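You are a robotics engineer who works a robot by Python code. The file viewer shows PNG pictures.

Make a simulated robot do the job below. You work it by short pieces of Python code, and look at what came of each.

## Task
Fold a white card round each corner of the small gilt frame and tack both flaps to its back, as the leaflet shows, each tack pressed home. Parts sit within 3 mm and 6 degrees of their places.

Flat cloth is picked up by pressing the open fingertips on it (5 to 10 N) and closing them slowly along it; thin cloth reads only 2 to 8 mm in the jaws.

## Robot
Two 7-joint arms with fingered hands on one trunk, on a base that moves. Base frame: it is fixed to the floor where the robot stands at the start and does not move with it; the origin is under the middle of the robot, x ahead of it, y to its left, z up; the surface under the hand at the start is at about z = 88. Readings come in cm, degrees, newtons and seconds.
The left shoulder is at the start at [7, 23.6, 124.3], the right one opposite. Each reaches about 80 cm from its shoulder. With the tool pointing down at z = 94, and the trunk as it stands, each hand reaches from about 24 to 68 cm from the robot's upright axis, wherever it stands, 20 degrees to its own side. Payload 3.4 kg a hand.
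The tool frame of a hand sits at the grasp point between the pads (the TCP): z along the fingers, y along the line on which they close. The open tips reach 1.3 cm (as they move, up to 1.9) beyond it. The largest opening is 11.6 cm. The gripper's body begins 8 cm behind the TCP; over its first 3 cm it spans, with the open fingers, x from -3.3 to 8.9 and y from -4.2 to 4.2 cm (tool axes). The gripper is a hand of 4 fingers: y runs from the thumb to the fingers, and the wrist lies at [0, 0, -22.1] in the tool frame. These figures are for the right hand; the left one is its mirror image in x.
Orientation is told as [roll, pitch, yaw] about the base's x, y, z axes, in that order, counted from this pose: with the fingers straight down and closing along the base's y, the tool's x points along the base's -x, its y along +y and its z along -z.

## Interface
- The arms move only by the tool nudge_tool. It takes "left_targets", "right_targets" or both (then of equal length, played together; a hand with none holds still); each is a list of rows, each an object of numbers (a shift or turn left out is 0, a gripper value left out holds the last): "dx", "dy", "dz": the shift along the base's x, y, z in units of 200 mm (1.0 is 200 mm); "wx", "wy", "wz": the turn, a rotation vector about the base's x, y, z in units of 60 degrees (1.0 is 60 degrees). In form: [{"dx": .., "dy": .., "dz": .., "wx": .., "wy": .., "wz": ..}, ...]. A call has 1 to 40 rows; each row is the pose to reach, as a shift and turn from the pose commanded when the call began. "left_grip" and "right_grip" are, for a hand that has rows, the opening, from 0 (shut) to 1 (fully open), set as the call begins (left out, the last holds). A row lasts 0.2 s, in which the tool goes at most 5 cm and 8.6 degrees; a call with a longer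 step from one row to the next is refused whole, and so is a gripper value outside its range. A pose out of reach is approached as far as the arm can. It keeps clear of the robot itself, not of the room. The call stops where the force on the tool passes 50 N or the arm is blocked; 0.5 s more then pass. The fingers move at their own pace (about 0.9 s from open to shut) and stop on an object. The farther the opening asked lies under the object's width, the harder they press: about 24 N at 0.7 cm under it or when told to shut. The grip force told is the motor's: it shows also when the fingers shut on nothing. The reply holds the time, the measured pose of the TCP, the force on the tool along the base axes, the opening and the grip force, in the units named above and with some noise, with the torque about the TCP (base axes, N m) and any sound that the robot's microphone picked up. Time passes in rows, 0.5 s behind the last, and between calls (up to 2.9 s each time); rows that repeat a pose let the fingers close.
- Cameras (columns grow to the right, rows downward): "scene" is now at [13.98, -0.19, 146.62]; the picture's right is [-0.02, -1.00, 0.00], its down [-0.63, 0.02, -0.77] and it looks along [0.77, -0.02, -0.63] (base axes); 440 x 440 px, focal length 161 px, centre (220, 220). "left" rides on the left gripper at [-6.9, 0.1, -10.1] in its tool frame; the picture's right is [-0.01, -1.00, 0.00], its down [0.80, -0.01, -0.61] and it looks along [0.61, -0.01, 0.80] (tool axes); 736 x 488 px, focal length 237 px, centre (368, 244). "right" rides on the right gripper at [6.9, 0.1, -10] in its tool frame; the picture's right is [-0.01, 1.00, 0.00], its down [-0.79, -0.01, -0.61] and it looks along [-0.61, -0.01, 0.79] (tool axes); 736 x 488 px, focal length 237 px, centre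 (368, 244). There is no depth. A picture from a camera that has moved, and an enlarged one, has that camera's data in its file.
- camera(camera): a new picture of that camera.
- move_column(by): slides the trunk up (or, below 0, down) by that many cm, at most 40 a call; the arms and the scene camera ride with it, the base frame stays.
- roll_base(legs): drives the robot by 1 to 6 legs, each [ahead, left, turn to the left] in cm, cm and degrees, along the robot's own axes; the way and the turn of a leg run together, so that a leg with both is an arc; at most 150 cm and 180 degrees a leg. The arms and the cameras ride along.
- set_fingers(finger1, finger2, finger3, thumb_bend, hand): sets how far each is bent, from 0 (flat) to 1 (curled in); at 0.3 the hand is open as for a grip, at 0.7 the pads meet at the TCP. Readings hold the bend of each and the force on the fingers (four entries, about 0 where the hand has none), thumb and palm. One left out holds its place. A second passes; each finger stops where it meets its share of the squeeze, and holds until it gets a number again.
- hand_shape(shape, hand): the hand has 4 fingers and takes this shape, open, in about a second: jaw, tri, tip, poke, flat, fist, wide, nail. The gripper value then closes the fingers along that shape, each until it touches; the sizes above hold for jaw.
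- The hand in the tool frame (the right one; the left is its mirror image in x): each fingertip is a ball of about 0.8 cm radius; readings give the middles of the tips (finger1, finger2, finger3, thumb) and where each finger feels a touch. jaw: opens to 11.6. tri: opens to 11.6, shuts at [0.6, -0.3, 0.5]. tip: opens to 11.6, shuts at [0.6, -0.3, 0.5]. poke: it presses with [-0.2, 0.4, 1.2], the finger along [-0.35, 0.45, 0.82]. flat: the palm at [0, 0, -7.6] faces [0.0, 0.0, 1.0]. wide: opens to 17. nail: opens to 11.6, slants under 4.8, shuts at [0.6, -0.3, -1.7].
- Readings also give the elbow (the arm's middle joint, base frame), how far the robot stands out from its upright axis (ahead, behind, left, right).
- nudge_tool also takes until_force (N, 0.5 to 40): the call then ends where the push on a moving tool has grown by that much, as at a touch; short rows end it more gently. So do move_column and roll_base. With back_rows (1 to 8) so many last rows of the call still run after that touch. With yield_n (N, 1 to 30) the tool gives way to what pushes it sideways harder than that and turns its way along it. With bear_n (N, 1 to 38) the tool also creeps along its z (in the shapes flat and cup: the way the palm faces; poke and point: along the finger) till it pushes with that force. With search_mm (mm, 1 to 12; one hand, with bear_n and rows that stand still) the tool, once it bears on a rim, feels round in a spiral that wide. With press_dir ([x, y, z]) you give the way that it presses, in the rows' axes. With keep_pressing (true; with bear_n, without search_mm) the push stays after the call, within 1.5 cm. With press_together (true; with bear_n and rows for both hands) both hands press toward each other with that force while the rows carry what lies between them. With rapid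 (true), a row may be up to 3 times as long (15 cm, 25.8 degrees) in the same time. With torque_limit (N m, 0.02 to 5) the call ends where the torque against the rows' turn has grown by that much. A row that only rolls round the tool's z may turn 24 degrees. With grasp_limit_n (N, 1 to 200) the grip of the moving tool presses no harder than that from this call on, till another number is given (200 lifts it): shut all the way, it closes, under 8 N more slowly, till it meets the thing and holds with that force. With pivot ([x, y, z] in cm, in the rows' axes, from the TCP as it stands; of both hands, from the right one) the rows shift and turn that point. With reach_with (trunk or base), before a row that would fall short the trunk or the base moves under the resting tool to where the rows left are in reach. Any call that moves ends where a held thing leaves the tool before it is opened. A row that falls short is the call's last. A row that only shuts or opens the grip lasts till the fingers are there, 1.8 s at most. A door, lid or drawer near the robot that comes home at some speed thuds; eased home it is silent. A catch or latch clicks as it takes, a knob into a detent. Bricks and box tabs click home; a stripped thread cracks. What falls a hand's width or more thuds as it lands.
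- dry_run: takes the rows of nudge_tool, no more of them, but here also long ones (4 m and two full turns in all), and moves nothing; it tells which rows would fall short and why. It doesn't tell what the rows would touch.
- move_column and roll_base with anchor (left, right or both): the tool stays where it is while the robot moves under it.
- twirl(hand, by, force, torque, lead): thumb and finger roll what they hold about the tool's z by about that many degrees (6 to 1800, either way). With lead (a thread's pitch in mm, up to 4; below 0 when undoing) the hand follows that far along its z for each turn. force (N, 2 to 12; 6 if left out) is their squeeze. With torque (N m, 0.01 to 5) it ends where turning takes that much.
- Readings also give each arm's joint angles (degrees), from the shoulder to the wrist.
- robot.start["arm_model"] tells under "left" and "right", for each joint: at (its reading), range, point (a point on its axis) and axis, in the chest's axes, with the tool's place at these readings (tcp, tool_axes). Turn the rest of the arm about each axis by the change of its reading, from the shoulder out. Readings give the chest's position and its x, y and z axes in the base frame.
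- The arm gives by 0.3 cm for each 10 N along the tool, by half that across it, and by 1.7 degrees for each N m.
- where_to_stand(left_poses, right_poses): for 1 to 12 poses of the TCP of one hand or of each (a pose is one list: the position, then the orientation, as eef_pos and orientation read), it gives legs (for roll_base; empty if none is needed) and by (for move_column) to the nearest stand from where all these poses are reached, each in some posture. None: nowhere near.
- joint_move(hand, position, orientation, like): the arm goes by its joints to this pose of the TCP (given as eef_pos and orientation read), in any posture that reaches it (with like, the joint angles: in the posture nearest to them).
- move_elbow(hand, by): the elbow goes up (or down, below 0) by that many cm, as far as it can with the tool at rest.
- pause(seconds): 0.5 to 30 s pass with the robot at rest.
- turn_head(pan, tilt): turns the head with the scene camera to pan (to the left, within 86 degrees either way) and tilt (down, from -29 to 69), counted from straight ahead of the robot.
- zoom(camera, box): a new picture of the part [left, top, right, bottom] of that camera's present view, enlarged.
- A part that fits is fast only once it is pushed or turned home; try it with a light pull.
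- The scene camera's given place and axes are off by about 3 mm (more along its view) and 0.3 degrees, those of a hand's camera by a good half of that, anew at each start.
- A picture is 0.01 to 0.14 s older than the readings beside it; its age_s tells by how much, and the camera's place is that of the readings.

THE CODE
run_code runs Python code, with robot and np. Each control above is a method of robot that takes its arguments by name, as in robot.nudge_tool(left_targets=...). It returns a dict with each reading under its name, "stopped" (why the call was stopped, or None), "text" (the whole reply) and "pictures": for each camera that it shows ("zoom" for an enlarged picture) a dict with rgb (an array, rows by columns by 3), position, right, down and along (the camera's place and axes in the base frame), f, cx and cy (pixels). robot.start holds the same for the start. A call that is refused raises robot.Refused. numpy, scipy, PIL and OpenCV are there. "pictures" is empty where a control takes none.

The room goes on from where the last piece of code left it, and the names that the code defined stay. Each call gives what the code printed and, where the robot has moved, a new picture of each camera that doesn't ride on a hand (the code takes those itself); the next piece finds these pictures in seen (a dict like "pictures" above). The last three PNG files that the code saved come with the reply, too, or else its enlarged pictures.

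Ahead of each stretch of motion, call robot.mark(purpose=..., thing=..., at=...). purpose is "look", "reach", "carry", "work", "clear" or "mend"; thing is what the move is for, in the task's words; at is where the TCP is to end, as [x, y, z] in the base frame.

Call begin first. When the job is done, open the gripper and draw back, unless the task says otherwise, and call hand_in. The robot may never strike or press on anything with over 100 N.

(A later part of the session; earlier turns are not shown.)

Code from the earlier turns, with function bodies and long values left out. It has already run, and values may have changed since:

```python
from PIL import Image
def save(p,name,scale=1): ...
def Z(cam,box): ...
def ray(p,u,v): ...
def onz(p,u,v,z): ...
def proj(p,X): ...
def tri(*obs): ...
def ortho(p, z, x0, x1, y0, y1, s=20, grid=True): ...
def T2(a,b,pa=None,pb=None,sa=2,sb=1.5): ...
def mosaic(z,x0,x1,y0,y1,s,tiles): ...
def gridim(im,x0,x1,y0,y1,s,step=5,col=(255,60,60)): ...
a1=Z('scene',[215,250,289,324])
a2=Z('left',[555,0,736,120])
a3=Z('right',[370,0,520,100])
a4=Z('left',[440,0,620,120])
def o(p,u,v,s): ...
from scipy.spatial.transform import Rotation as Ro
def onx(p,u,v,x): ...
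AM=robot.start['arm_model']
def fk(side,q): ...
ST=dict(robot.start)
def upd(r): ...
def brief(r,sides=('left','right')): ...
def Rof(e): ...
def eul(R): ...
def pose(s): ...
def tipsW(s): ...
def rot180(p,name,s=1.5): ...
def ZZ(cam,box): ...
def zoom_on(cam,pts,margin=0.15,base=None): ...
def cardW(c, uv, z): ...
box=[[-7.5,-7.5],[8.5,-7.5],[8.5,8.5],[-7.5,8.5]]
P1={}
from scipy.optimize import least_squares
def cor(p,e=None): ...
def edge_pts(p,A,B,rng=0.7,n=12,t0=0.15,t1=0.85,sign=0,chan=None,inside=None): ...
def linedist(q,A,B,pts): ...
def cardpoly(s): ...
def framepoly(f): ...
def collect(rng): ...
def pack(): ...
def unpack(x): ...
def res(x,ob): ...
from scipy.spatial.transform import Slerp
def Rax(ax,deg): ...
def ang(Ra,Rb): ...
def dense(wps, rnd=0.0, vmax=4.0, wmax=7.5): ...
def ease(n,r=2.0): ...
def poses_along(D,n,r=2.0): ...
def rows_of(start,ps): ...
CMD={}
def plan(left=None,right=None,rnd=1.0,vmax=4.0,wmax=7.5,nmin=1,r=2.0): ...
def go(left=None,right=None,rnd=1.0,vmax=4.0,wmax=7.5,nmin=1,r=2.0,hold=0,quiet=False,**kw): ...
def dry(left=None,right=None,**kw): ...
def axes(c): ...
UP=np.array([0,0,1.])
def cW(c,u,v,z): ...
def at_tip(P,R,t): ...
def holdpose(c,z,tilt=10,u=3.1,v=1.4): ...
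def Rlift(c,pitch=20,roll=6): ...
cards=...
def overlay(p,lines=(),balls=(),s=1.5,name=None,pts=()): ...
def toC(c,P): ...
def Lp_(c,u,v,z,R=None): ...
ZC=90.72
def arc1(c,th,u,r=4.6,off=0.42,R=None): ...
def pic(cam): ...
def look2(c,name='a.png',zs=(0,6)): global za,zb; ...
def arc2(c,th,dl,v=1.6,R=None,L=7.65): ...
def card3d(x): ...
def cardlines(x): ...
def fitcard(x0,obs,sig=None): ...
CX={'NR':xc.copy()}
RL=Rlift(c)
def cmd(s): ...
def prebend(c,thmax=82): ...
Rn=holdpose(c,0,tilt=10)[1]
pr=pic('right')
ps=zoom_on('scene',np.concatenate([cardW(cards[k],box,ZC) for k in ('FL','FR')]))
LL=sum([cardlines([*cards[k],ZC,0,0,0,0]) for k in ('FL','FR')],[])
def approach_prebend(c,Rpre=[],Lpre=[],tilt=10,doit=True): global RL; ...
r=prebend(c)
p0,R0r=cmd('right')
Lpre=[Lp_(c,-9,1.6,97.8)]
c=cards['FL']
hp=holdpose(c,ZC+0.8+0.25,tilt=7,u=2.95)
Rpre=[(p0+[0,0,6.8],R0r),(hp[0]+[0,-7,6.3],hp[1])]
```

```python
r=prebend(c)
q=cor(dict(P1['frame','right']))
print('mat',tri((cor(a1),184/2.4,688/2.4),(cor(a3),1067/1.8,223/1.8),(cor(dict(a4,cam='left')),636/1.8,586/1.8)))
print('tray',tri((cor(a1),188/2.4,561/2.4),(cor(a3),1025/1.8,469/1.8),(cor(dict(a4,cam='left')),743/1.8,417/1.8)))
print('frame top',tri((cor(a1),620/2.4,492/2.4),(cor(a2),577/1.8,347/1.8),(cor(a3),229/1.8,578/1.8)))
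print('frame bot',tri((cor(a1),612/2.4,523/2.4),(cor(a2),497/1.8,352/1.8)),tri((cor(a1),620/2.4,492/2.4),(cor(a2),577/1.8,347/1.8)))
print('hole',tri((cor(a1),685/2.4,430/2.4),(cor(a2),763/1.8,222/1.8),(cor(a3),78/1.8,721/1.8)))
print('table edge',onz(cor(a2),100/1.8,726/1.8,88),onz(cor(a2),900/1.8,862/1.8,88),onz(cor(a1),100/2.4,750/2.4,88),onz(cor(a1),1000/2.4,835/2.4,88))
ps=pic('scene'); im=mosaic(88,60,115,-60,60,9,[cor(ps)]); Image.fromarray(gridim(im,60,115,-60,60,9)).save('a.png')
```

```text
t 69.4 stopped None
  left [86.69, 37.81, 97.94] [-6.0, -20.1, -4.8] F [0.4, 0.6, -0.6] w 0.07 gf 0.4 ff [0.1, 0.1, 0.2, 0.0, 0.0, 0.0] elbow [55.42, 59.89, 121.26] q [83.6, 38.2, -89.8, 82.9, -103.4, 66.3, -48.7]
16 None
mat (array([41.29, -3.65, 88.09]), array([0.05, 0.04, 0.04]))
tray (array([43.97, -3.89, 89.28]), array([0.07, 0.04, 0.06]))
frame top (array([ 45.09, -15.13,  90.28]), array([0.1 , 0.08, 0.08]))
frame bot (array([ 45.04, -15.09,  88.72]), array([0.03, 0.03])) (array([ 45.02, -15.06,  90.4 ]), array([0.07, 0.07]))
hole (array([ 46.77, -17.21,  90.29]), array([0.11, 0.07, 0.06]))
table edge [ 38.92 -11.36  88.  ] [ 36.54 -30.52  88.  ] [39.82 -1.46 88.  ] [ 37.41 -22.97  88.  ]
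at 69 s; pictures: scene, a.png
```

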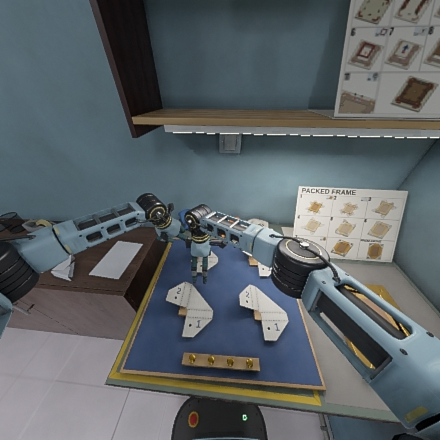

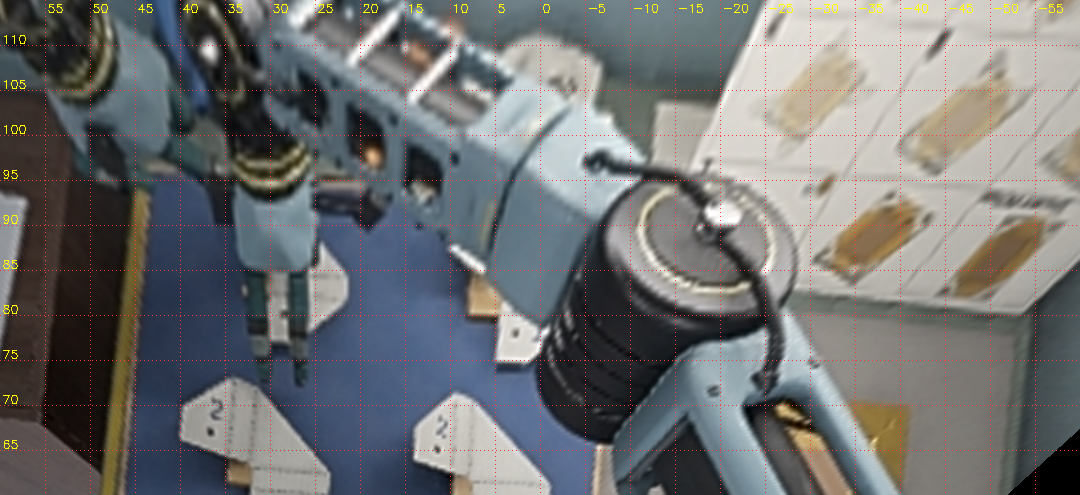

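```python
ZM=88.09; ZF=90.3
CX['FR']=np.array([*cards['FR'],ZC,0,0,38,0]); CX['FL']=np.array([*cards['FL'],ZC,0,0,38,0])
def pinchpose(x,back=0.0,r=5.6,v=3.2,lean=0.0):
    eu,ev=axes(x); th=x[6]+x[7]; P=card3d(x)
    f=-eu*np.cos(np.radians(th))+UP*np.sin(np.radians(th)); n=eu*np.sin(np.radians(th))+UP*np.cos(np.radians(th))
    R=Rax(ev,-(90-th))@Rof([0,0,x[2]])
    p=P['wi2']+ev*(v-0.28)+f*(r-2.64)-n*0.07
    return p+f*back,R
def Rfold(c,pitch=22,roll=3):
    eu,ev=axes(c); return Rax(eu,pitch)@Rax(ev,roll)@Rof([0,0,c[2]])
stn=np.array([45.05,-15.1,-5.9])
Lw=[Lp_(c,-7.0,1.6,98.0),pinchpose(CX['FL'],6.5)]
p0,R0r=cmd('right')
Rw=[(p0+[0,0,7],R0r),(np.array([70,0,102.]),Rax(UP,30)@Rfold(stn))]
dry(Lw,Rw,rnd=0.8)
robot.mark(purpose='reach',thing='white card',at=list(map(float,Lw[-1][0])))
r=go(Lw,Rw,rnd=0.8)
r=upd(robot.hand_shape(shape='jaw',hand='left'))
zb=pic('left'); zs=zoom_on('scene',np.concatenate([cardW(c,box,ZC+z) for z in (0,6)]))
overlay(zb,cardlines(CX['FL']),name='a.png'); overlay(zs,cardlines(CX['FL']),s=2.2,name='b.png');
```

```text
13 rows: every row is in reach
left fingertips at the last pose, as now bent (base frame): [[88.8, 41.5, 98.6], [85.0, 41.5, 98.6], [84.4, 34.8, 102.8], [88.7, 40.2, 97.8]]
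right fingertips at the last pose, as now bent (base frame): [[65.6, 5.2, 101.0], [68.8, 6.7, 102.5], [74.5, -5.3, 101.9], [71.2, -6.7, 100.6]]
t 73.6 stopped None
  left [86.84, 38.85, 98.32] [-51.8, 0.0, -4.6] F [0.2, -0.8, 0.9] w 0.07 gf 0.0 ff [0.0, 0.1, 0.0, 0.0, 0.0, 0.1] elbow [58.33, 53.08, 117.72] q [73.7, 22.3, -69.3, 22.8, -57.4, 88.8, -100.0]
  right [70.08, 0.11, 101.95] [3.0, -21.9, 24.3] F [-0.6, -0.9, 0.0] w 11.6 gf 0.0 ff [0.0, 0.0, 0.1, 0.0, 0.1, 0.1] elbow [42.78, -27.19, 121.68] q [73.1, 73.2, -74.6, 128.3, -103.1, 71.8, 120.6]
   miss left [ 0.06 -0.13  0.21] 0.38
   miss right [ 0.08  0.11 -0.05] 0.22
    ["left joints allow a turn about the tool's z of: [70.0, -280.0]", "right joints allow a turn about the tool's z of: [50.0, -290.0]"]
at 75 s; pictures: scene, a.png, b.png
```

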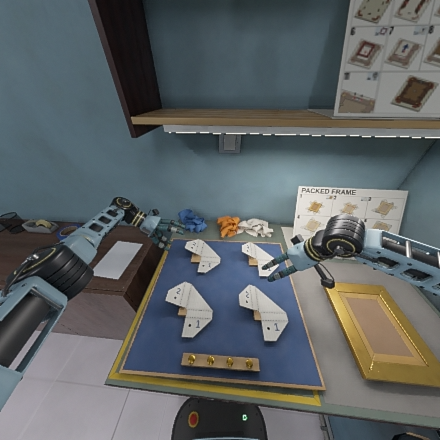

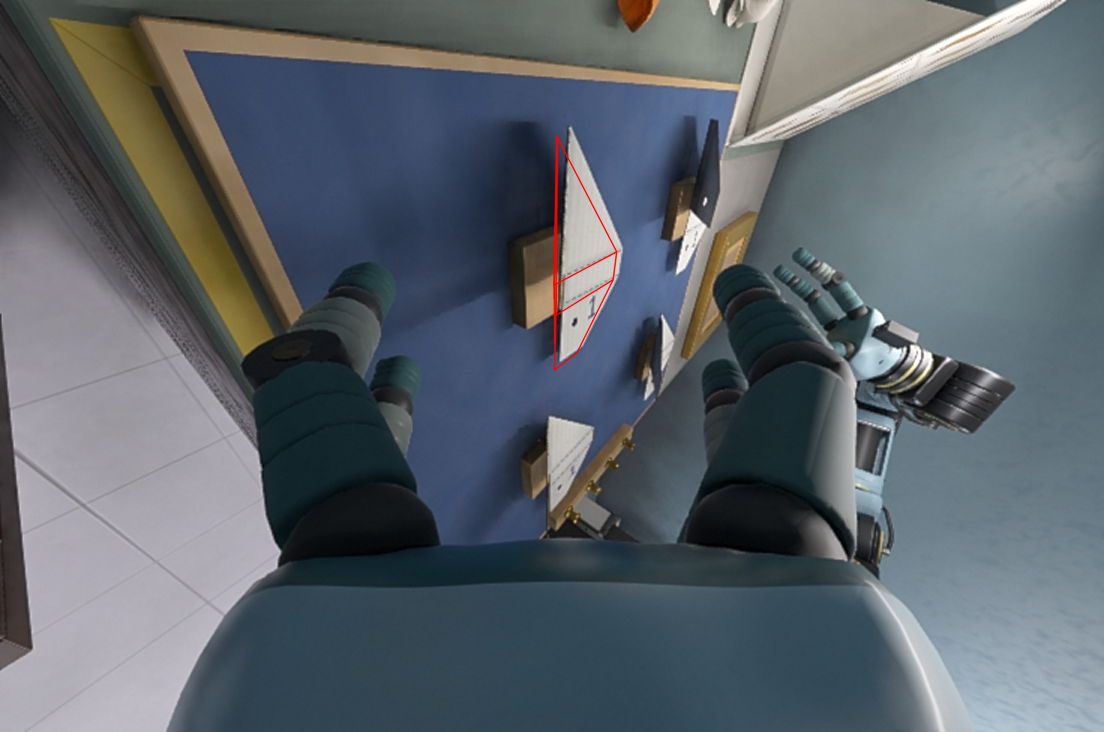

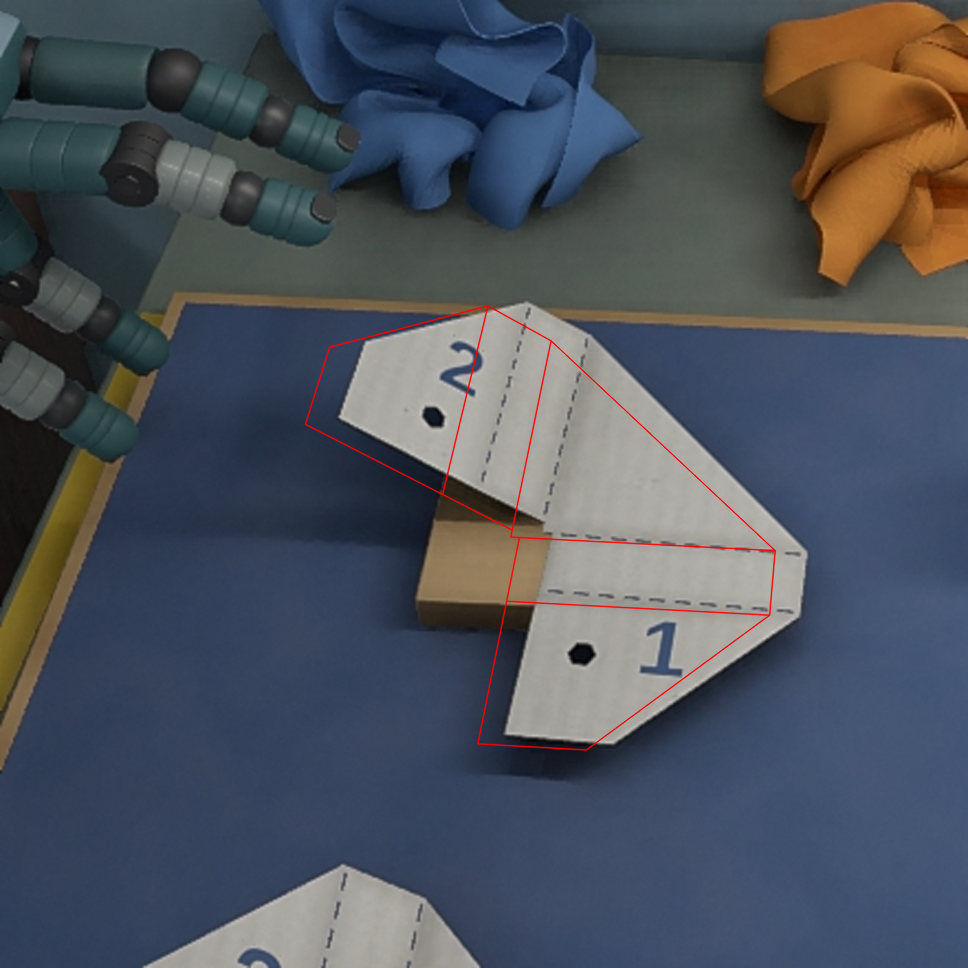

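```python
OUT=[('r1','ti1'),('ti1','to1'),('to1','wo1'),('wo1','U'),('U','V'),('V','wo2'),('wo2','to2'),('to2','ti2'),('ti2','wi2'),('wi2','r2')]
INS={0:'h1',1:'h1',2:'h1',3:'wi1',4:'O',5:'wi2',6:'h2',7:'h2',8:'h2',9:'wo2'}
def refine_card(x,pics,rngs=(0.5,0.25),sig=None,skip=()):
    x=np.array(x,float); x0=x.copy(); sig=np.array(sig if sig is not None else [1,1,10,.05,2,2,20,3,3,3][:len(x)])
    for rng in rngs:
        P=card3d(x); ob=[]
        for p in pics:
            for j,(a,b) in enumerate(OUT):
                if j in skip: continue
                if j==0: a='wi1'
                pts=edge_pts(p,P[a],P[b],rng,8,0.15,0.85,-1,inside=P[INS[j]])
                if len(pts)>3: ob.append((cor(p),a,b,pts))
        def f(x):
            P=card3d(x); return np.concatenate([linedist(q,P[a],P[b],pts)/0.06 for q,a,b,pts in ob]+[(x-x0)/sig])
        s=least_squares(f,x,loss='cauchy'); x=s.x
    return x,np.median(np.abs(s.fun))*0.06,len(ob)
x,e=fitcard(CX['FL'],[(zs,2.2,{'wo2':(528,302),'to2':(364,342),'ti2':(338,417),'h2':(433,417),'ti1':(505,735),'to1':(614,744),'U':(807,551),'h1':(581,654),'V':(592,334)})],[2,2,10,.05,2,2,30,3]); print(x,e)
CX['FL'],e,n=refine_card(x,[zs]); print(CX['FL'],e,n)
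ims=[overlay(zs,cardlines(CX['FL']),s=1.2)]
for k in ('FR','NR','NL'):
    p=zoom_on('scene',np.concatenate([cardW(CX[k][:3],box,ZC+z) for z in (0,5)]),0.05)
    CX[k],e,n=refine_card(CX[k],[p],(1.2,0.6,0.25)); print(k,CX[k],e,n); ims.append(overlay(p,cardlines(CX[k]),s=1.2))
Image.fromarray(np.vstack([np.hstack(ims[:2]),np.hstack([ims[3],ims[2]])])).save('a.png')
overlay(zoom_on('left',np.concatenate([cardW(CX['FL'][:3],box,ZC+z) for z in (0,5)]),0.0),cardlines(CX['FL']),name='b.png');
```

```text
[83.05 28.64 -7.25 90.72 -0.13 -0.05 34.38  0.52] 0.05381345486896366
[83.02 28.65 -7.39 90.71  0.41 -0.2  33.63  2.38] 0.008511430122028724 10
FR [80.82  5.24 -5.6  90.72  0.03  0.09 31.73  4.04] 0.007602194574109504 9
NR [60.63  8.49 -2.88 90.71  1.13 -0.73 31.01  1.16] 0.006319795709293655 10
NL [62.09 31.76 -4.91 90.72  0.84  0.08 37.59  1.44] 0.006756515362523866 10
at 75 s; pictures: a.png, b.png
```

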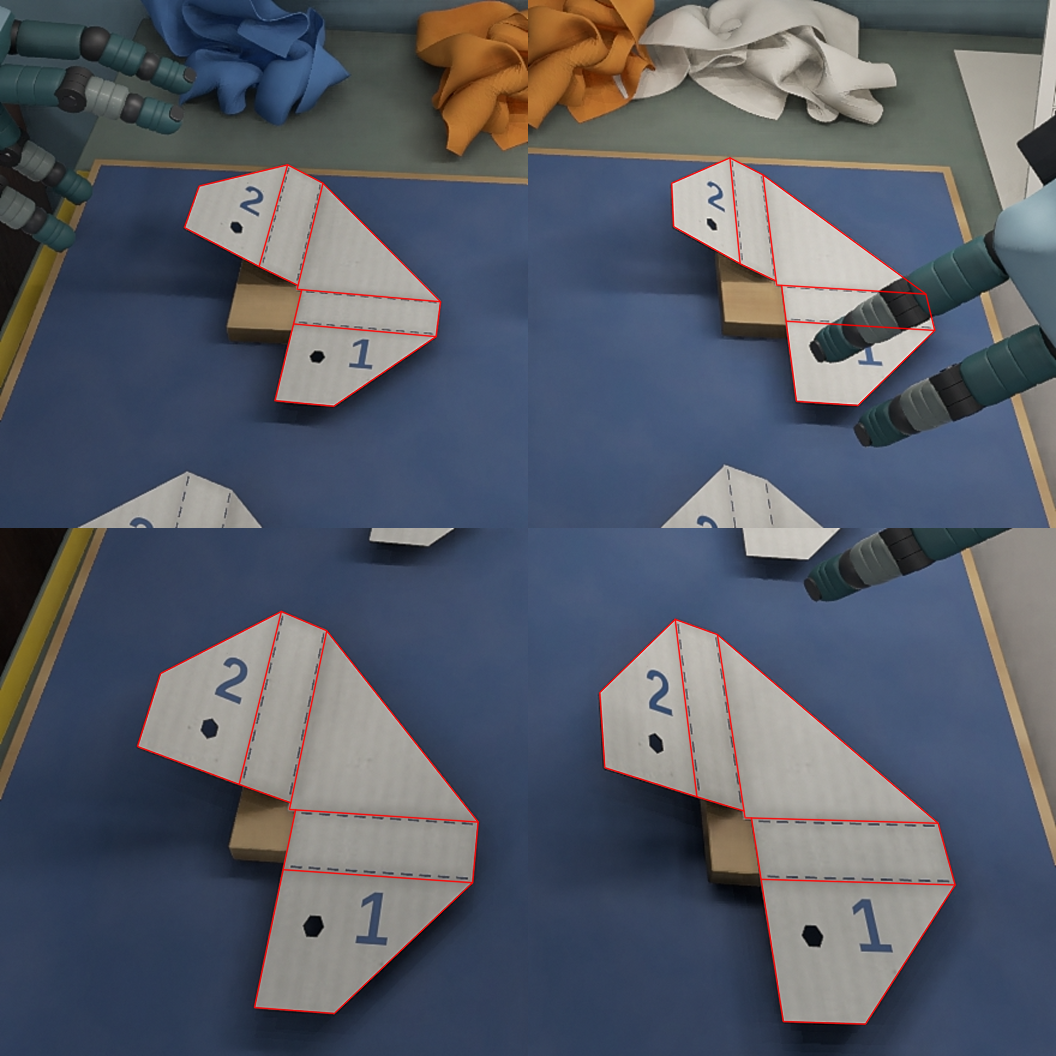

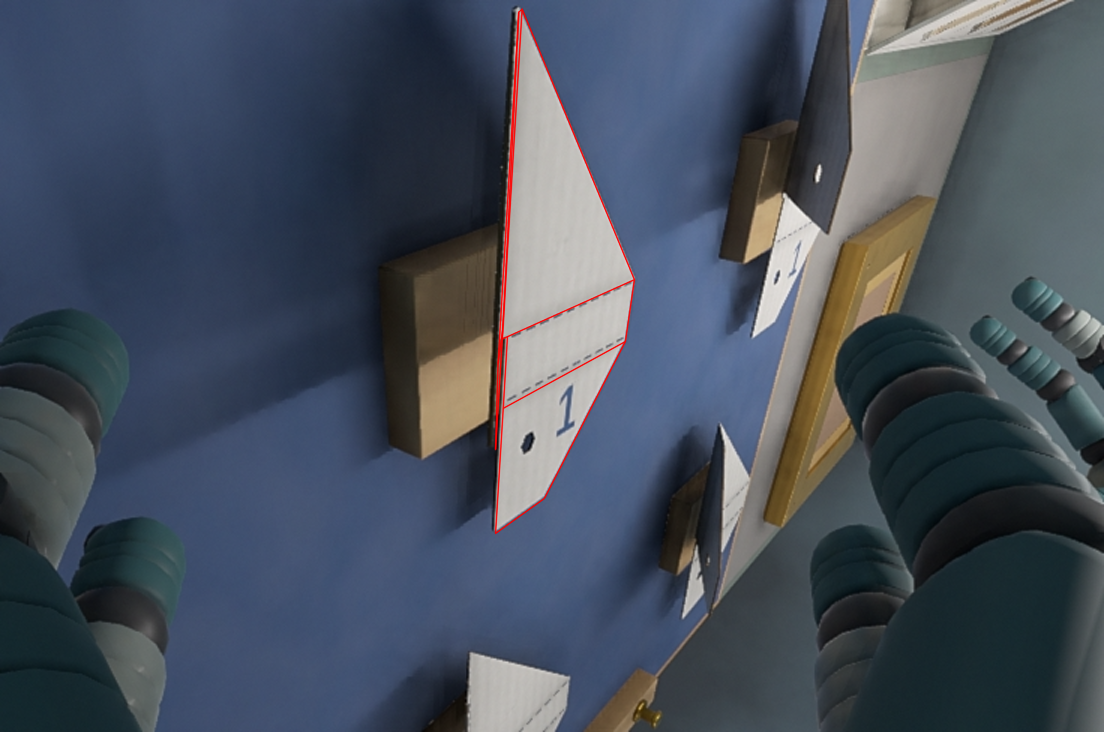

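```python
def flapframe(x):
    eu,ev=axes(x); th=np.radians(x[6]+x[7])
    f=-eu*np.cos(th)+UP*np.sin(th); n=eu*np.sin(th)+UP*np.cos(th)
    return card3d(x)['wi2']-ev*0.28,f,n,ev
def pinchpose(x,back=0.0,r2=2.15,v=3.2,lean=12):
    o_,f,n,ev=flapframe(x); th=x[6]+x[7]
    R=Rax(n,lean)@Rax(ev,-(90-th))@Rof([0,0,x[2]])
    p=o_+ev*v+f*r2-n*0.08-R[:,2]*0.5
    return p-R[:,2]*back,R
x=CX['FL']; pp=pinchpose(x); print(pp[0],-pp[1][:,2])
Lw=[pinchpose(x,3.5),pp]
d=dry(Lw,vmax=1.5)
```

```text
[86.65 32.59 93.66] [-0.1   0.81  0.58]
7 rows: every row is in reach
left fingertips at the last pose, as now bent (base frame): [[88.9, 35.9, 88.7], [85.2, 35.7, 88.3], [84.2, 28.2, 98.6], [88.0, 28.6, 98.7]]
at 75 s; pictures: scene
```

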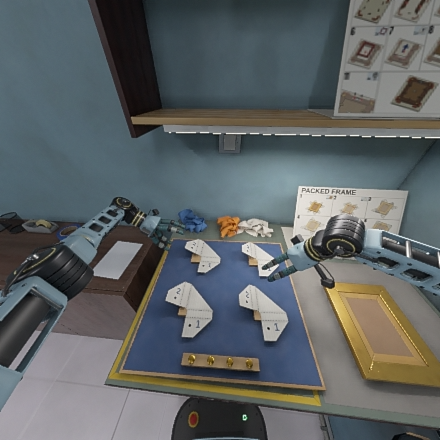

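```python
robot.mark(purpose='reach',thing='white card',at=list(map(float,pp[0])))
r=go(left=Lw,vmax=1.5,left_grip=0.18)
def onflap(x,P):
    o_,f,n,ev=flapframe(x); d=np.array(P)-o_; return np.stack([d@f,d@ev,d@n],-1)
print(onflap(x,tipsW('left')),ST['left_fingertips'])
zb=zoom_on('left',np.concatenate([cardW(x[:3],box,ZC+z) for z in (0,5)]),0.0); zs=zoom_on('scene',np.concatenate([cardW(x[:3],box,ZC+z) for z in (0,5)]))
overlay(zb,cardlines(x),name='a.png'); overlay(zs,cardlines(x),s=2.2,name='b.png');
```

```text
t 77.3 stopped None
  left [86.53, 32.72, 93.81] [-54.4, -7.1, 2.5] F [0.4, 0.0, 0.0] w 2.18 gf 0.0 ff [0.1, 0.1, 0.0, 0.1, 0.0, 0.1] elbow [54.69, 57.4, 112.8] q [61.4, 31.3, -67.4, 51.9, -57.9, 63.7, -92.0]
   miss left [-0.12  0.13  0.15] 0.26
    ["left joints allow a turn about the tool's z of: [80.0, -280.0]"]
[[ 2.8   4.88 -1.87]
 [ 2.14  1.18 -1.78]
 [ 1.9   1.16  1.78]
 [ 2.79  4.96  1.82]] [[-1.88, 1.84, 0.43], [1.88, 1.75, 0.3], [1.95, -1.81, 0.51], [-1.95, -1.85, 0.44]]
at 77 s; pictures: scene, a.png, b.png
```

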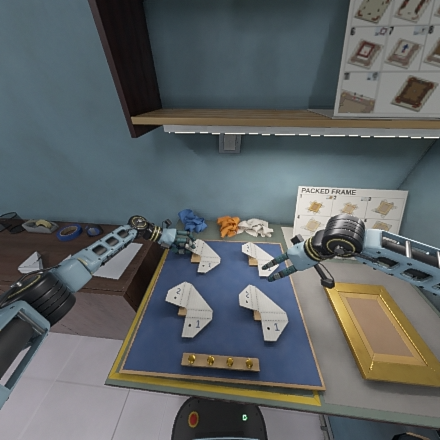

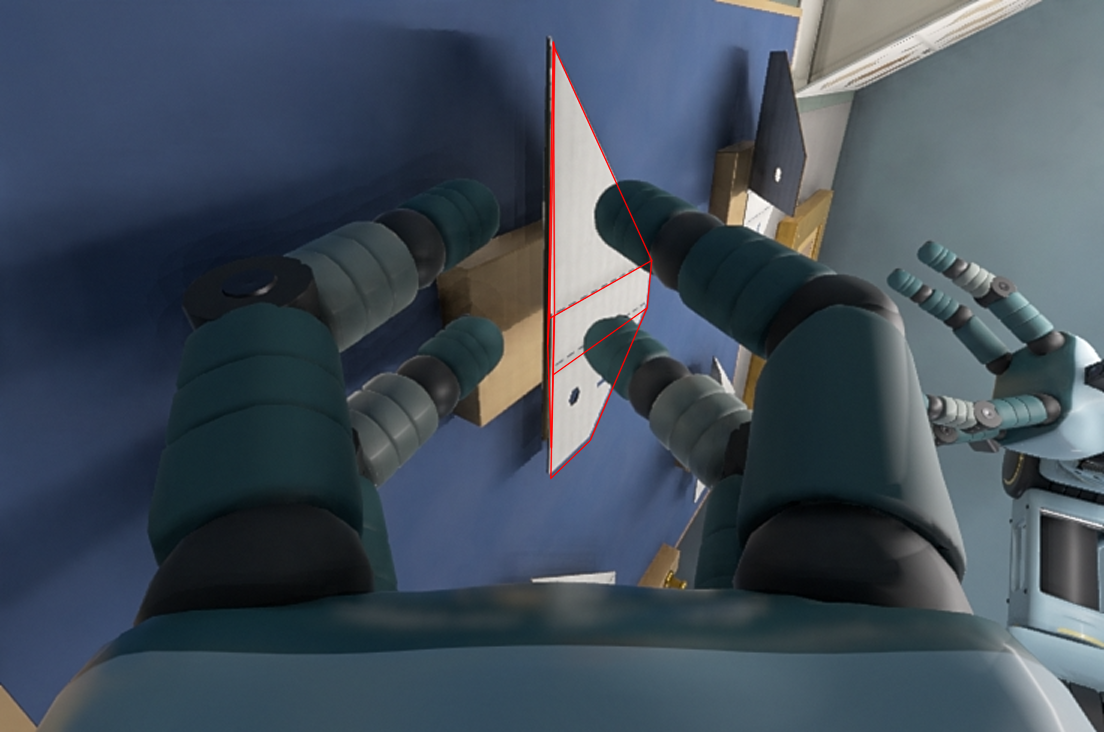

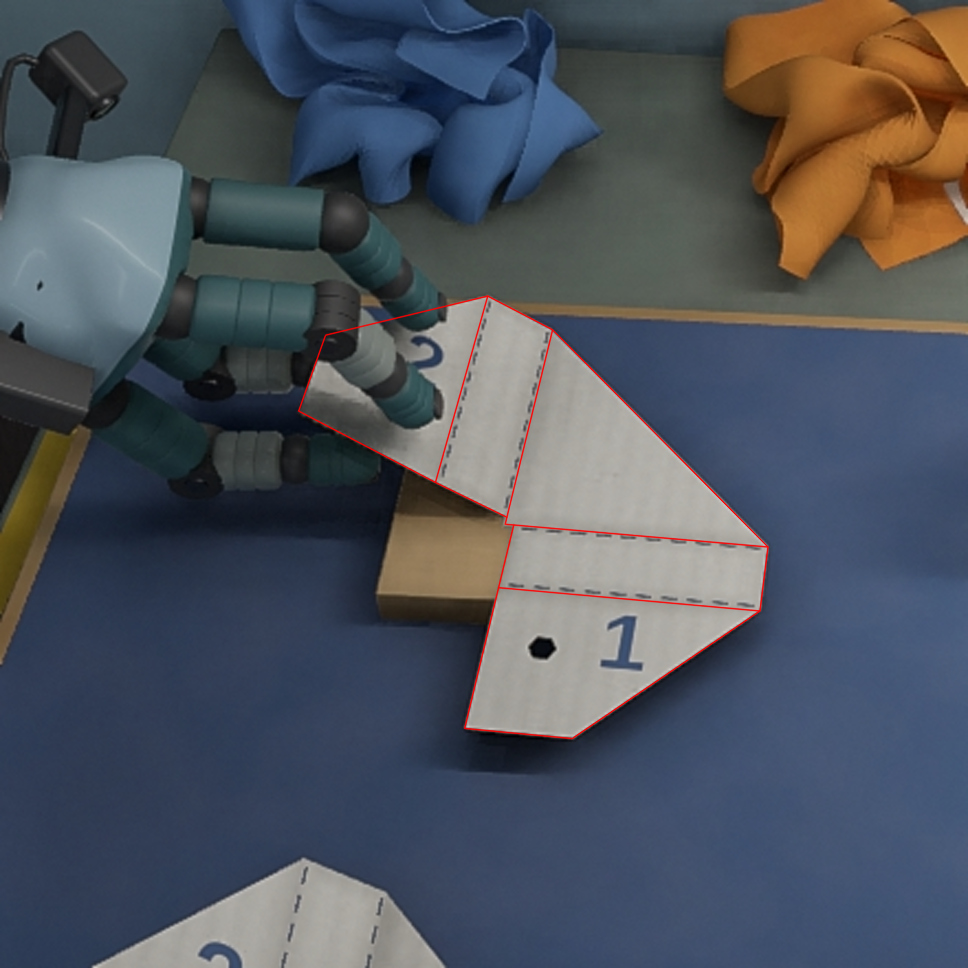

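```python
def flapT(x):
    o_,f,n,ev=flapframe(x); return o_,np.stack([f,ev,np.cross(f,ev)],1)
def set_grasp(x):
    global GR
    o_,B=flapT(x); p,R=pose('left'); GR=(B.T@(p-o_),B.T@R)
def held(x):
    o_,B=flapT(x); return o_+B@GR[0],B@GR[1]
robot.mark(purpose='reach',thing='white card',at=list(map(float,pp[0])))
r=upd(robot.nudge_tool(left_targets=[{}],left_grip=0.0,grasp_limit_n=16)); brief(r,['left']); print(ST['left_fingertips'],r.get('left_touch'))
zs=zoom_on('scene',np.concatenate([cardW(x[:3],box,ZC+z) for z in (0,5)]))
x2,e,n=refine_card(np.r_[x,0,0],[zs],(0.4,0.2),skip=(6,)); print(x2,e,n)
set_grasp(x); print(GR)
zb=zoom_on('left',np.concatenate([cardW(x[:3],box,ZC+z) for z in (0,5)]),0.0)
overlay(zb,cardlines(x),name='a.png'); overlay(zs,cardlines(x2),s=2.2,name='b.png');
```

```text
t 79.0 stopped None
  left [86.54, 32.74, 93.8] [-54.4, -7.1, 2.5] F [0.1, 0.2, 0.6] w 0.0 gf 16.2 ff [15.3, 14.0, 14.2, 0.1, 15.0, 0.0] elbow [54.69, 57.4, 112.8] q [61.4, 31.3, -67.4, 51.9, -57.9, 63.7, -92.0]
[[-1.96, 0.67, 0.35], [1.97, 0.7, 0.4], [1.89, -0.45, 0.43], [-1.89, -0.59, 0.39]] [[-1.92, 0.21, 0.4], [1.91, 0.22, 0.42], [1.91, 0.01, 0.45], [-1.96, -0.02, 0.41]]
[83.   28.7  -8.21 90.7   0.56 -0.23 34.04  1.77  0.33 -1.77] 0.007836252959311703 9
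(array([2.83, 2.96, 0.04]), array([[-0.21,  0.  , -0.98],
       [-0.98, -0.  ,  0.21],
       [-0.  ,  1.  ,  0.  ]]))
at 79 s; pictures: scene, a.png, b.png
```

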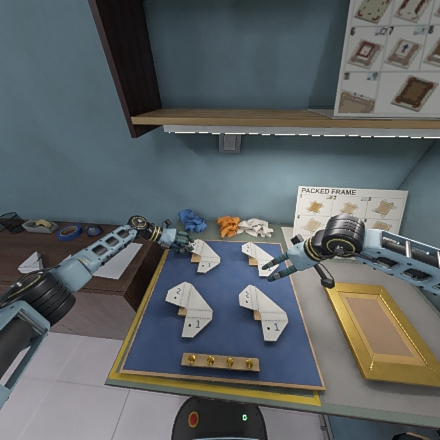

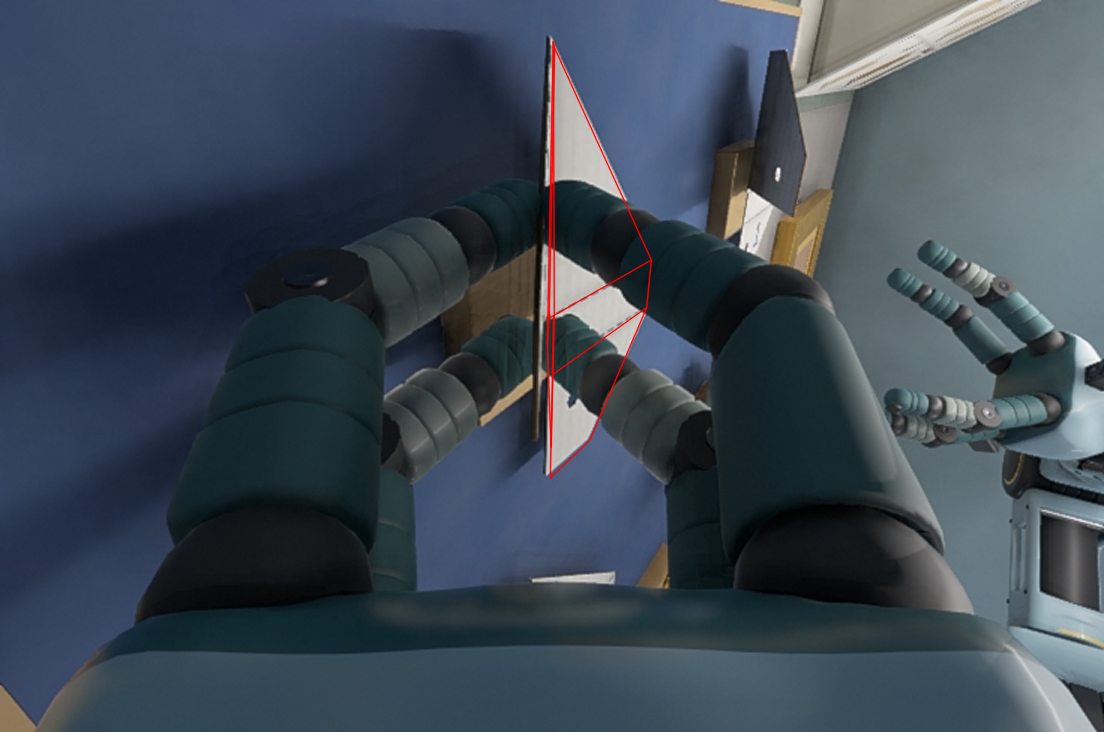

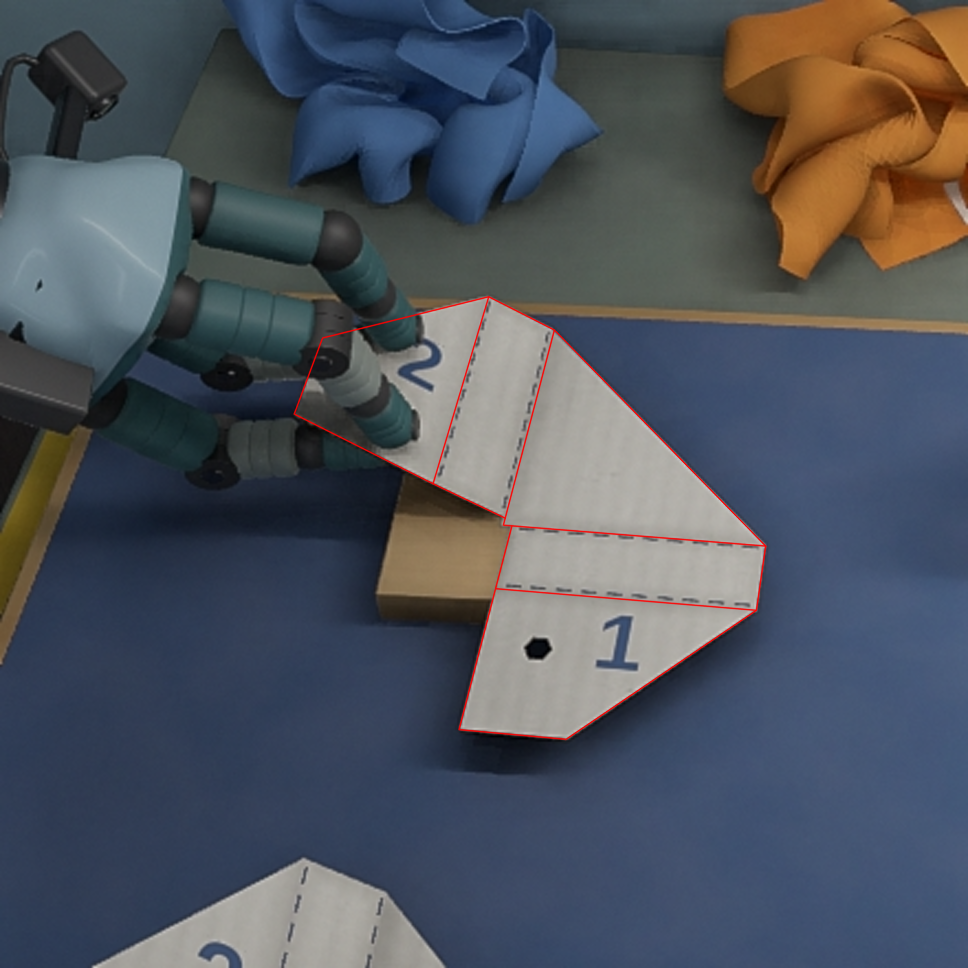

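```python
set_grasp(x2[:8])
def chestT(b,h=124.4):
    return np.array([b[0]+0.7*np.cos(np.radians(b[2])),b[1]+0.7*np.sin(np.radians(b[2])),h]),Rax(UP,b[2])
def ik(side,P,R,b,q0,h=124.4,elbow_z=None):
    o_,B=chestT(b,h); p=B.T@(P-o_); Rr=B.T@R; lo,hi=np.array(AM[side]['range']).T
    def f(q):
        a,Ra,pts,_=fk(side,q); ez=(pts[1,2]+pts[5,2])/2+(elbow_z or 0)
        return np.r_[a-p,np.degrees(Ro.from_matrix(Ra@Rr.T).as_rotvec())*0.3,0.05*(pts[3,2]-ez)]
    s=least_squares(f,np.clip(q0,lo+.1,hi-.1),bounds=(lo,hi),max_nfev=60)
    pts=fk(side,s.x)[2]
    return s.x,np.abs(s.fun[:6]).max(),o_+B@pts[3]
# tacks
pt=cor(P1['tacks','left']); 
TK=[onz(pt,u/1.8,v/1.8,92.95) for u,v in ((356,454),(623,482),(883,510),(1143,537))]; print(np.array(TK))
eu,ev=axes(stn)
TR=np.array([1.9,6.58,0.52])
def Rp_(c,u,v,z,R=None): return at_tip(cW(c,u,v,z),Rfold(c) if R is None else R,TR)
xpl=np.array([*stn,ZM+0.15,0,0,42,16])
RT=Rof([0,0,stn[2]+90]); TP=np.array([1.9,0,0.4])
cen=cW(stn,10.5,13,ZF+0.3)
Lk={'ins':held(xpl+np.r_[(-6*eu-3*ev)[:2],0,0,0,0,0,0]),'placed':held(xpl),'tack0':at_tip(TK[0],RT,TP),'tack3':at_tip(TK[3],RT,TP),'tackin':at_tip(cW(stn,2,2,91.6),RT,TP),
 'NL':pinchpose(CX['NL']),'NR':pinchpose(CX['NR']),'FR':pinchpose(CX['FR'])}
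Rk={'tip':Rp_(stn,2.5,-8.3,87.8),'hold':Rp_(stn,6.4,1.1,91.3),'rot0':(cen+[0,0,.5],Rof([0,0,40])),'rot1':(cen+[0,0,.5],Rof([0,0,-50]))}
for b in [(8,15,-30),(11,12,-30),(12,10,-20),(10,14,-20),(14,14,-20)]:
    print(b)
    for k,(P,R) in Lk.items():
        q,e,el=ik('left',P,R,b,[76,40,-90,90,-100,70,-40]); print('  L',k,q.round(0),round(e,2),el.round(0))
    for k,(P,R) in Rk.items():
        q,e,el=ik('right',P,R,b,[74,50,-85,100,-95,80,100]); print('  R',k,q.round(0),round(e,2),el.round(0),'wall gap',round(el[1]-6.7-(-49.5-0.105*(el[0]-34)),1))
```

```text
[[49.71 28.97 92.95]
 [49.29 24.04 92.95]
 [48.87 19.16 92.95]
 [48.46 14.19 92.95]]
(8, 15, -30)
  L ins [  74.   39. -101.  122. -139.   56.   35.] 0.0 [ 53.  34. 118.]
  L placed [  75.   28.  -99.  106. -132.   54.   30.] 0.0 [ 53.  28. 118.]
  L tack0 [ 115.  107. -134.  140. -110.   83.   60.] 0.0 [ 35.  57. 120.]
  L tack3 [  70.   67.  -88.  132. -107.   83.   90.] 0.0 [ 49.  46. 120.]
  L tackin [ 79.  -3. -95.  61. -97.  81.  90.] 0.0 [ 47.  15. 119.]
  L NL [ 130.  116. -143.   89.  -52.   62.  -97.] 0.0 [ 33.  57. 116.]
  L NR [ -3.  72. -21. 106. -63.  28. -71.] 0.0 [ 41.  53. 115.]
  L FR [  68.   30.  -75.   11.  -39.   64. -103.] 0.17 [ 52.  30. 116.]
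  R tip [  58.   63.  -84.  120. -125.   58.  128.] 0.0 [  2. -36. 117.] wall gap 3.9
  R hold [  72.   51.  -88.   98. -110.   59.  116.] 0.0 [  9. -35. 119.] wall gap 4.9
  R rot0 [ 78.  -6. -86.  11. -97.  79.  37.] 0.13 [ 28. -18. 119.] wall gap 24.7
  R rot1 [  78.   -6.  -84.   11. -100.   79.  127.] 0.13 [ 28. -18. 119.] wall gap 24.7
(11, 12, -30)
  L ins [  74.   43. -104.  130. -145.   59.   40.] 0.0 [ 56.  33. 118.]
  L placed [  75.   32. -101.  116. -138.   57.   36.] 0.0 [ 56.  27. 118.]
  L tack0 [ 106.  118. -126.  144. -111.   84.   54.] 0.31 [ 33.  56. 120.]
  L tack3 [  62.   74.  -83.  141. -110.   83.   92.] 0.0 [ 50.  46. 120.]
  L tackin [ 80.   3. -96.  77. -98.  81.  99.] 0.0 [ 52.  14. 119.]
  L NL [ 122.  122. -134.   92.  -53.   66. -100.] 0.0 [ 33.  55. 116.]
  L NR [-30.  69.   4. 113. -64.  30. -73.] 0.0 [ 40.  52. 115.]
  L FR [ 60.  50. -71.  46. -42.  54. -94.] 0.0 [ 54.  37. 115.]
  R tip [  55.   66.  -85.  128. -132.   60.  135.] 0.0 [  4. -38. 117.] wall gap 1.1
  R hold [  71.   55.  -88.  109. -115.   60.  124.] 0.0 [ 10. -39. 119.] wall gap 1.6
  R rot0 [ 78.  13. -91.  51. -97.  80.  58.] 0.0 [ 27. -28. 119.] wall gap 13.6
  R rot1 [ 78.  13. -91.  51. -97.  80. 148.] 0.0 [ 27. -28. 119.] wall gap 13.6
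(12, 10, -20)
  L ins [  75.   33. -105.  126. -142.   57.   36.] 0.0 [ 53.  34. 118.]
  L placed [  76.   22. -102.  112. -135.   55.   32.] 0.0 [ 54.  28. 118.]
  L tack0 [ 121.  104. -141.  141. -111.   83.   56.] 0.0 [ 33.  56. 120.]
  L tack3 [  73.   62.  -93.  136. -108.   83.   89.] 0.0 [ 48.  46. 120.]
  L tackin [ 80.  -8. -97.  71. -98.  81.  94.] 0.0 [ 49.  15. 119.]
  L NL [ 122.  100. -147.   88.  -35.   58. -108.] 0.02 [ 35.  56. 121.]
  L NR [ 13.  71. -38. 108. -61.  30. -74.] 0.0 [ 40.  52. 115.]
  L FR [ 67.  30. -75.  26. -43.  61. -99.] 0.0 [ 53.  32. 115.]
  R tip [   8.   77.  -43.  139. -140.   61.  139.] 0.0 [  5. -40. 117.] wall gap -0.7
  R hold [  54.   72.  -74.  123. -121.   61.  130.] 0.0 [ 11. -42. 119.] wall gap -1.2
  R rot0 [ 76.  35. -90.  76. -99.  80.  72.] 0.0 [ 28. -35. 119.] wall gap 6.9
  R rot1 [ 76.  35. -90.  76. -99.  80. 162.] 0.0 [ 28. -35. 119.] wall gap 6.9
(10, 14, -20)
  L ins [  76.   26. -103.  117. -137.   55.   33.] 0.0 [ 52.  34. 118.]
  L placed [  76.   15. -101.  100. -130.   53.   27.] 0.0 [ 51.  29. 118.]
  L tack0 [   2.   82.  -20.  137. -109.   83.   64.] 0.0 [ 37.  58. 120.]
  L tack3 [  77.   53.  -95.  127. -105.   83.   90.] 0.0 [ 49.  46. 120.]
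  L tackin [ 79. -19. -97.  50. -96.  81.  84.] 0.0 [ 44.  14. 119.]
  L NL [-22.  72.   8.  89. -52.  60. -95.] 0.0 [ 34.  58. 116.]
  L NR [ 36.  67. -61. 103. -63.  26. -69.] 0.0 [ 41.  53. 115.]
  L FR [  70.   18.  -81.   11.  -38.   60. -101.] 0.69 [ 51.  31. 116.]
  R tip [   3.   77.  -33.  133. -132.   59.  130.] 0.0 [  2. -36. 117.] wall gap 3.1
  R hold [  55.   71.  -72.  114. -115.   60.  121.] 0.0 [ 10. -38. 119.] wall gap 2.7
  R rot0 [ 77.  32. -88.  64. -98.  80.  62.] 0.0 [ 27. -30. 119.] wall gap 11.6
  R rot1 [ 77.  32. -88.  64. -98.  80. 152.] 0.0 [ 27. -30. 119.] wall gap 11.6
(14, 14, -20)
  L ins [  76.   23. -106.  121. -141.   59.   41.] 0.0 [ 56.  33. 118.]
  L placed [  77.   13. -103.  105. -134.   56.   35.] 0.0 [ 55.  28. 118.]
  L tack0 [ 124.   91. -147.  144. -108.   77.   69.] 0.26 [ 41.  59. 123.]
  L tack3 [  77.   52.  -97.  134. -108.   83.   98.] 0.0 [ 53.  46. 120.]
  L tackin [ 79. -18. -98.  58. -97.  81.  92.] 0.0 [ 48.  15. 119.]
  L NL [ 124.  105. -147.   99.  -45.   53.  -99.] 0.01 [ 35.  60. 119.]
  L NR [ 24.  70. -53. 112. -72.  23. -61.] 0.0 [ 43.  55. 115.]
  L FR [ 67.  34. -80.  42. -42.  51. -91.] 0.0 [ 55.  38. 115.]
  R tip [ 110.   91. -147.  139. -136.   49.  138.] 0.01 [  5. -37. 123.] wall gap 2.7
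  R hold [  34.   77.  -53.  122. -117.   60.  121.] 0.0 [ 10. -37. 119.] wall gap 2.8
  R rot0 [ 75.  42. -88.  79. -99.  80.  68.] 0.0 [ 28. -33. 119.] wall gap 8.9
  R rot1 [ 75.  42. -88.  79. -99.  80. 158.] 0.0 [ 28. -33. 119.] wall gap 8.9
at 79 s; pictures: none, as the robot has not moved
```

```python
STAND=np.array([7.5,16,-32.])
def base(): return np.array(ST['robot x, y, heading'],float)
def ride(PR,b_from,b_to):
    Rz=Rax(UP,b_to[2]-b_from[2]); return np.r_[b_to[:2],0]+Rz@(PR[0]-np.r_[b_from[:2],0]),Rz@PR[1]
def xat(u,v,dz=0,a=42,b=16,st=None):
    st=stn if st is None else st; eu,ev=axes(st); return np.array([*(st[:2]+(u*eu+v*ev)[:2]),st[2],ZM+0.15+dz,0,0,a,b])
standby=held(xat(-6.5,-3.0,12.5))
trav=ride(standby,STAND,base()); print(trav[0],eul(trav[1]))
p0,R0l=cmd('left')
Lw=[(p0+[-0.5,0,4],R0l),(p0+[-6,-2,10.5],Slerp([0,1],Ro.from_matrix([R0l,trav[1]]))(0.3).as_matrix()),trav]
d=dry(Lw,rnd=1.2)
if 'every row is in reach' in d['text']:
    robot.mark(purpose='carry',thing='white card',at=list(map(float,trav[0])))
    r=go(left=Lw,rnd=1.2,vmax=3.5)
    save(pic('left'),'a.png',1.5)
```

```text
[ 69.14  24.1  104.88] [-32.22 -10.61  33.26]
9 rows: every row is in reach
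left fingertips at the last pose, as now bent (base frame): [[70.5, 25.5, 104.7], [67.3, 23.4, 104.0], [67.8, 22.5, 104.6], [70.9, 24.6, 105.3]]
t 81.7 stopped None
  left [69.02, 24.14, 104.95] [-32.1, -10.5, 33.4] F [-0.4, 0.3, -0.4] w 0.0 gf 15.9 ff [15.0, 14.1, 14.1, 0.1, 14.9, 0.0] elbow [54.13, 62.15, 121.89] q [83.8, 43.7, -85.3, 129.4, -118.1, 69.9, 29.8]
   miss left [-0.12  0.04  0.07] 0.23
    ["left joints allow a turn about the tool's z of: [230.0, -190.0]"]
at 82 s; pictures: scene, a.png
```

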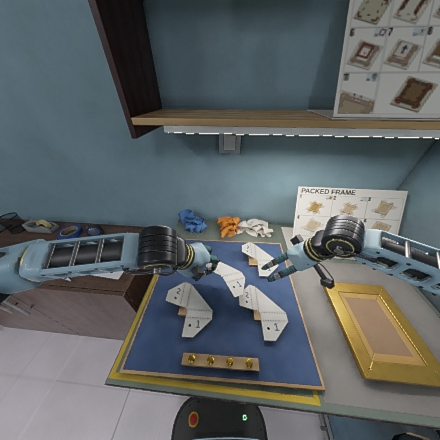

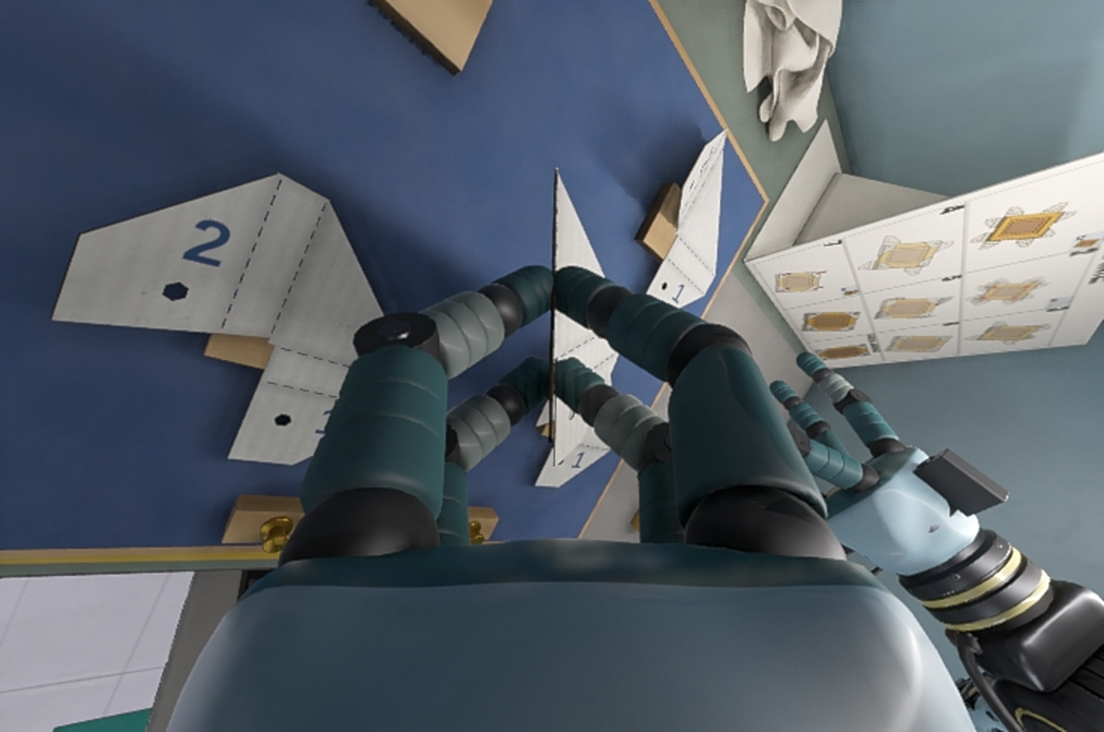

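```python
b=base(); d=STAND[:2]-b[:2]; Rb=Rax(UP,-b[2])[:2,:2]; d=Rb@d
robot.mark(purpose='carry',thing='white card',at=list(map(float,standby[0])))
r=upd(robot.roll_base(legs=[[float(d[0]),float(d[1]),0],[0,0,float(STAND[2]-b[2])]])); CMD.clear(); brief(r); print(r['robot x, y, heading'],r['stands out'])
ps=pic('scene'); save(ps,'a.png',2)
xh=None
save(pic('right'),'b.png',1.5); save(pic('left'),'c.png',1.5)
```

```text
t 84.7 stopped None
  left [45.75, -5.29, 104.97] [-32.1, -10.6, 1.1] F [0.7, 0.4, 0.2] w 0.0 gf 15.9 ff [14.6, 14.3, 14.4, 0.0, 14.5, 0.0] elbow [53.29, 34.72, 122.03] q [83.9, 43.8, -85.2, 129.3, -118.0, 69.8, 29.5]
  right [33.63, -26.16, 101.84] [2.9, -22.3, -8.0] F [-0.4, 0.0, 0.1] w 11.6 gf 0.0 ff [0.1, 0.0, 0.1, 0.1, 0.0, 0.0] elbow [-4.07, -34.56, 121.5] q [72.8, 73.2, -74.8, 128.4, -103.6, 71.3, 120.7]
[7.63, 15.98, -32.5] [50.6, 26.3, 46.6, 55.8]
at 85 s; pictures: scene, a.png, b.png, c.png
```

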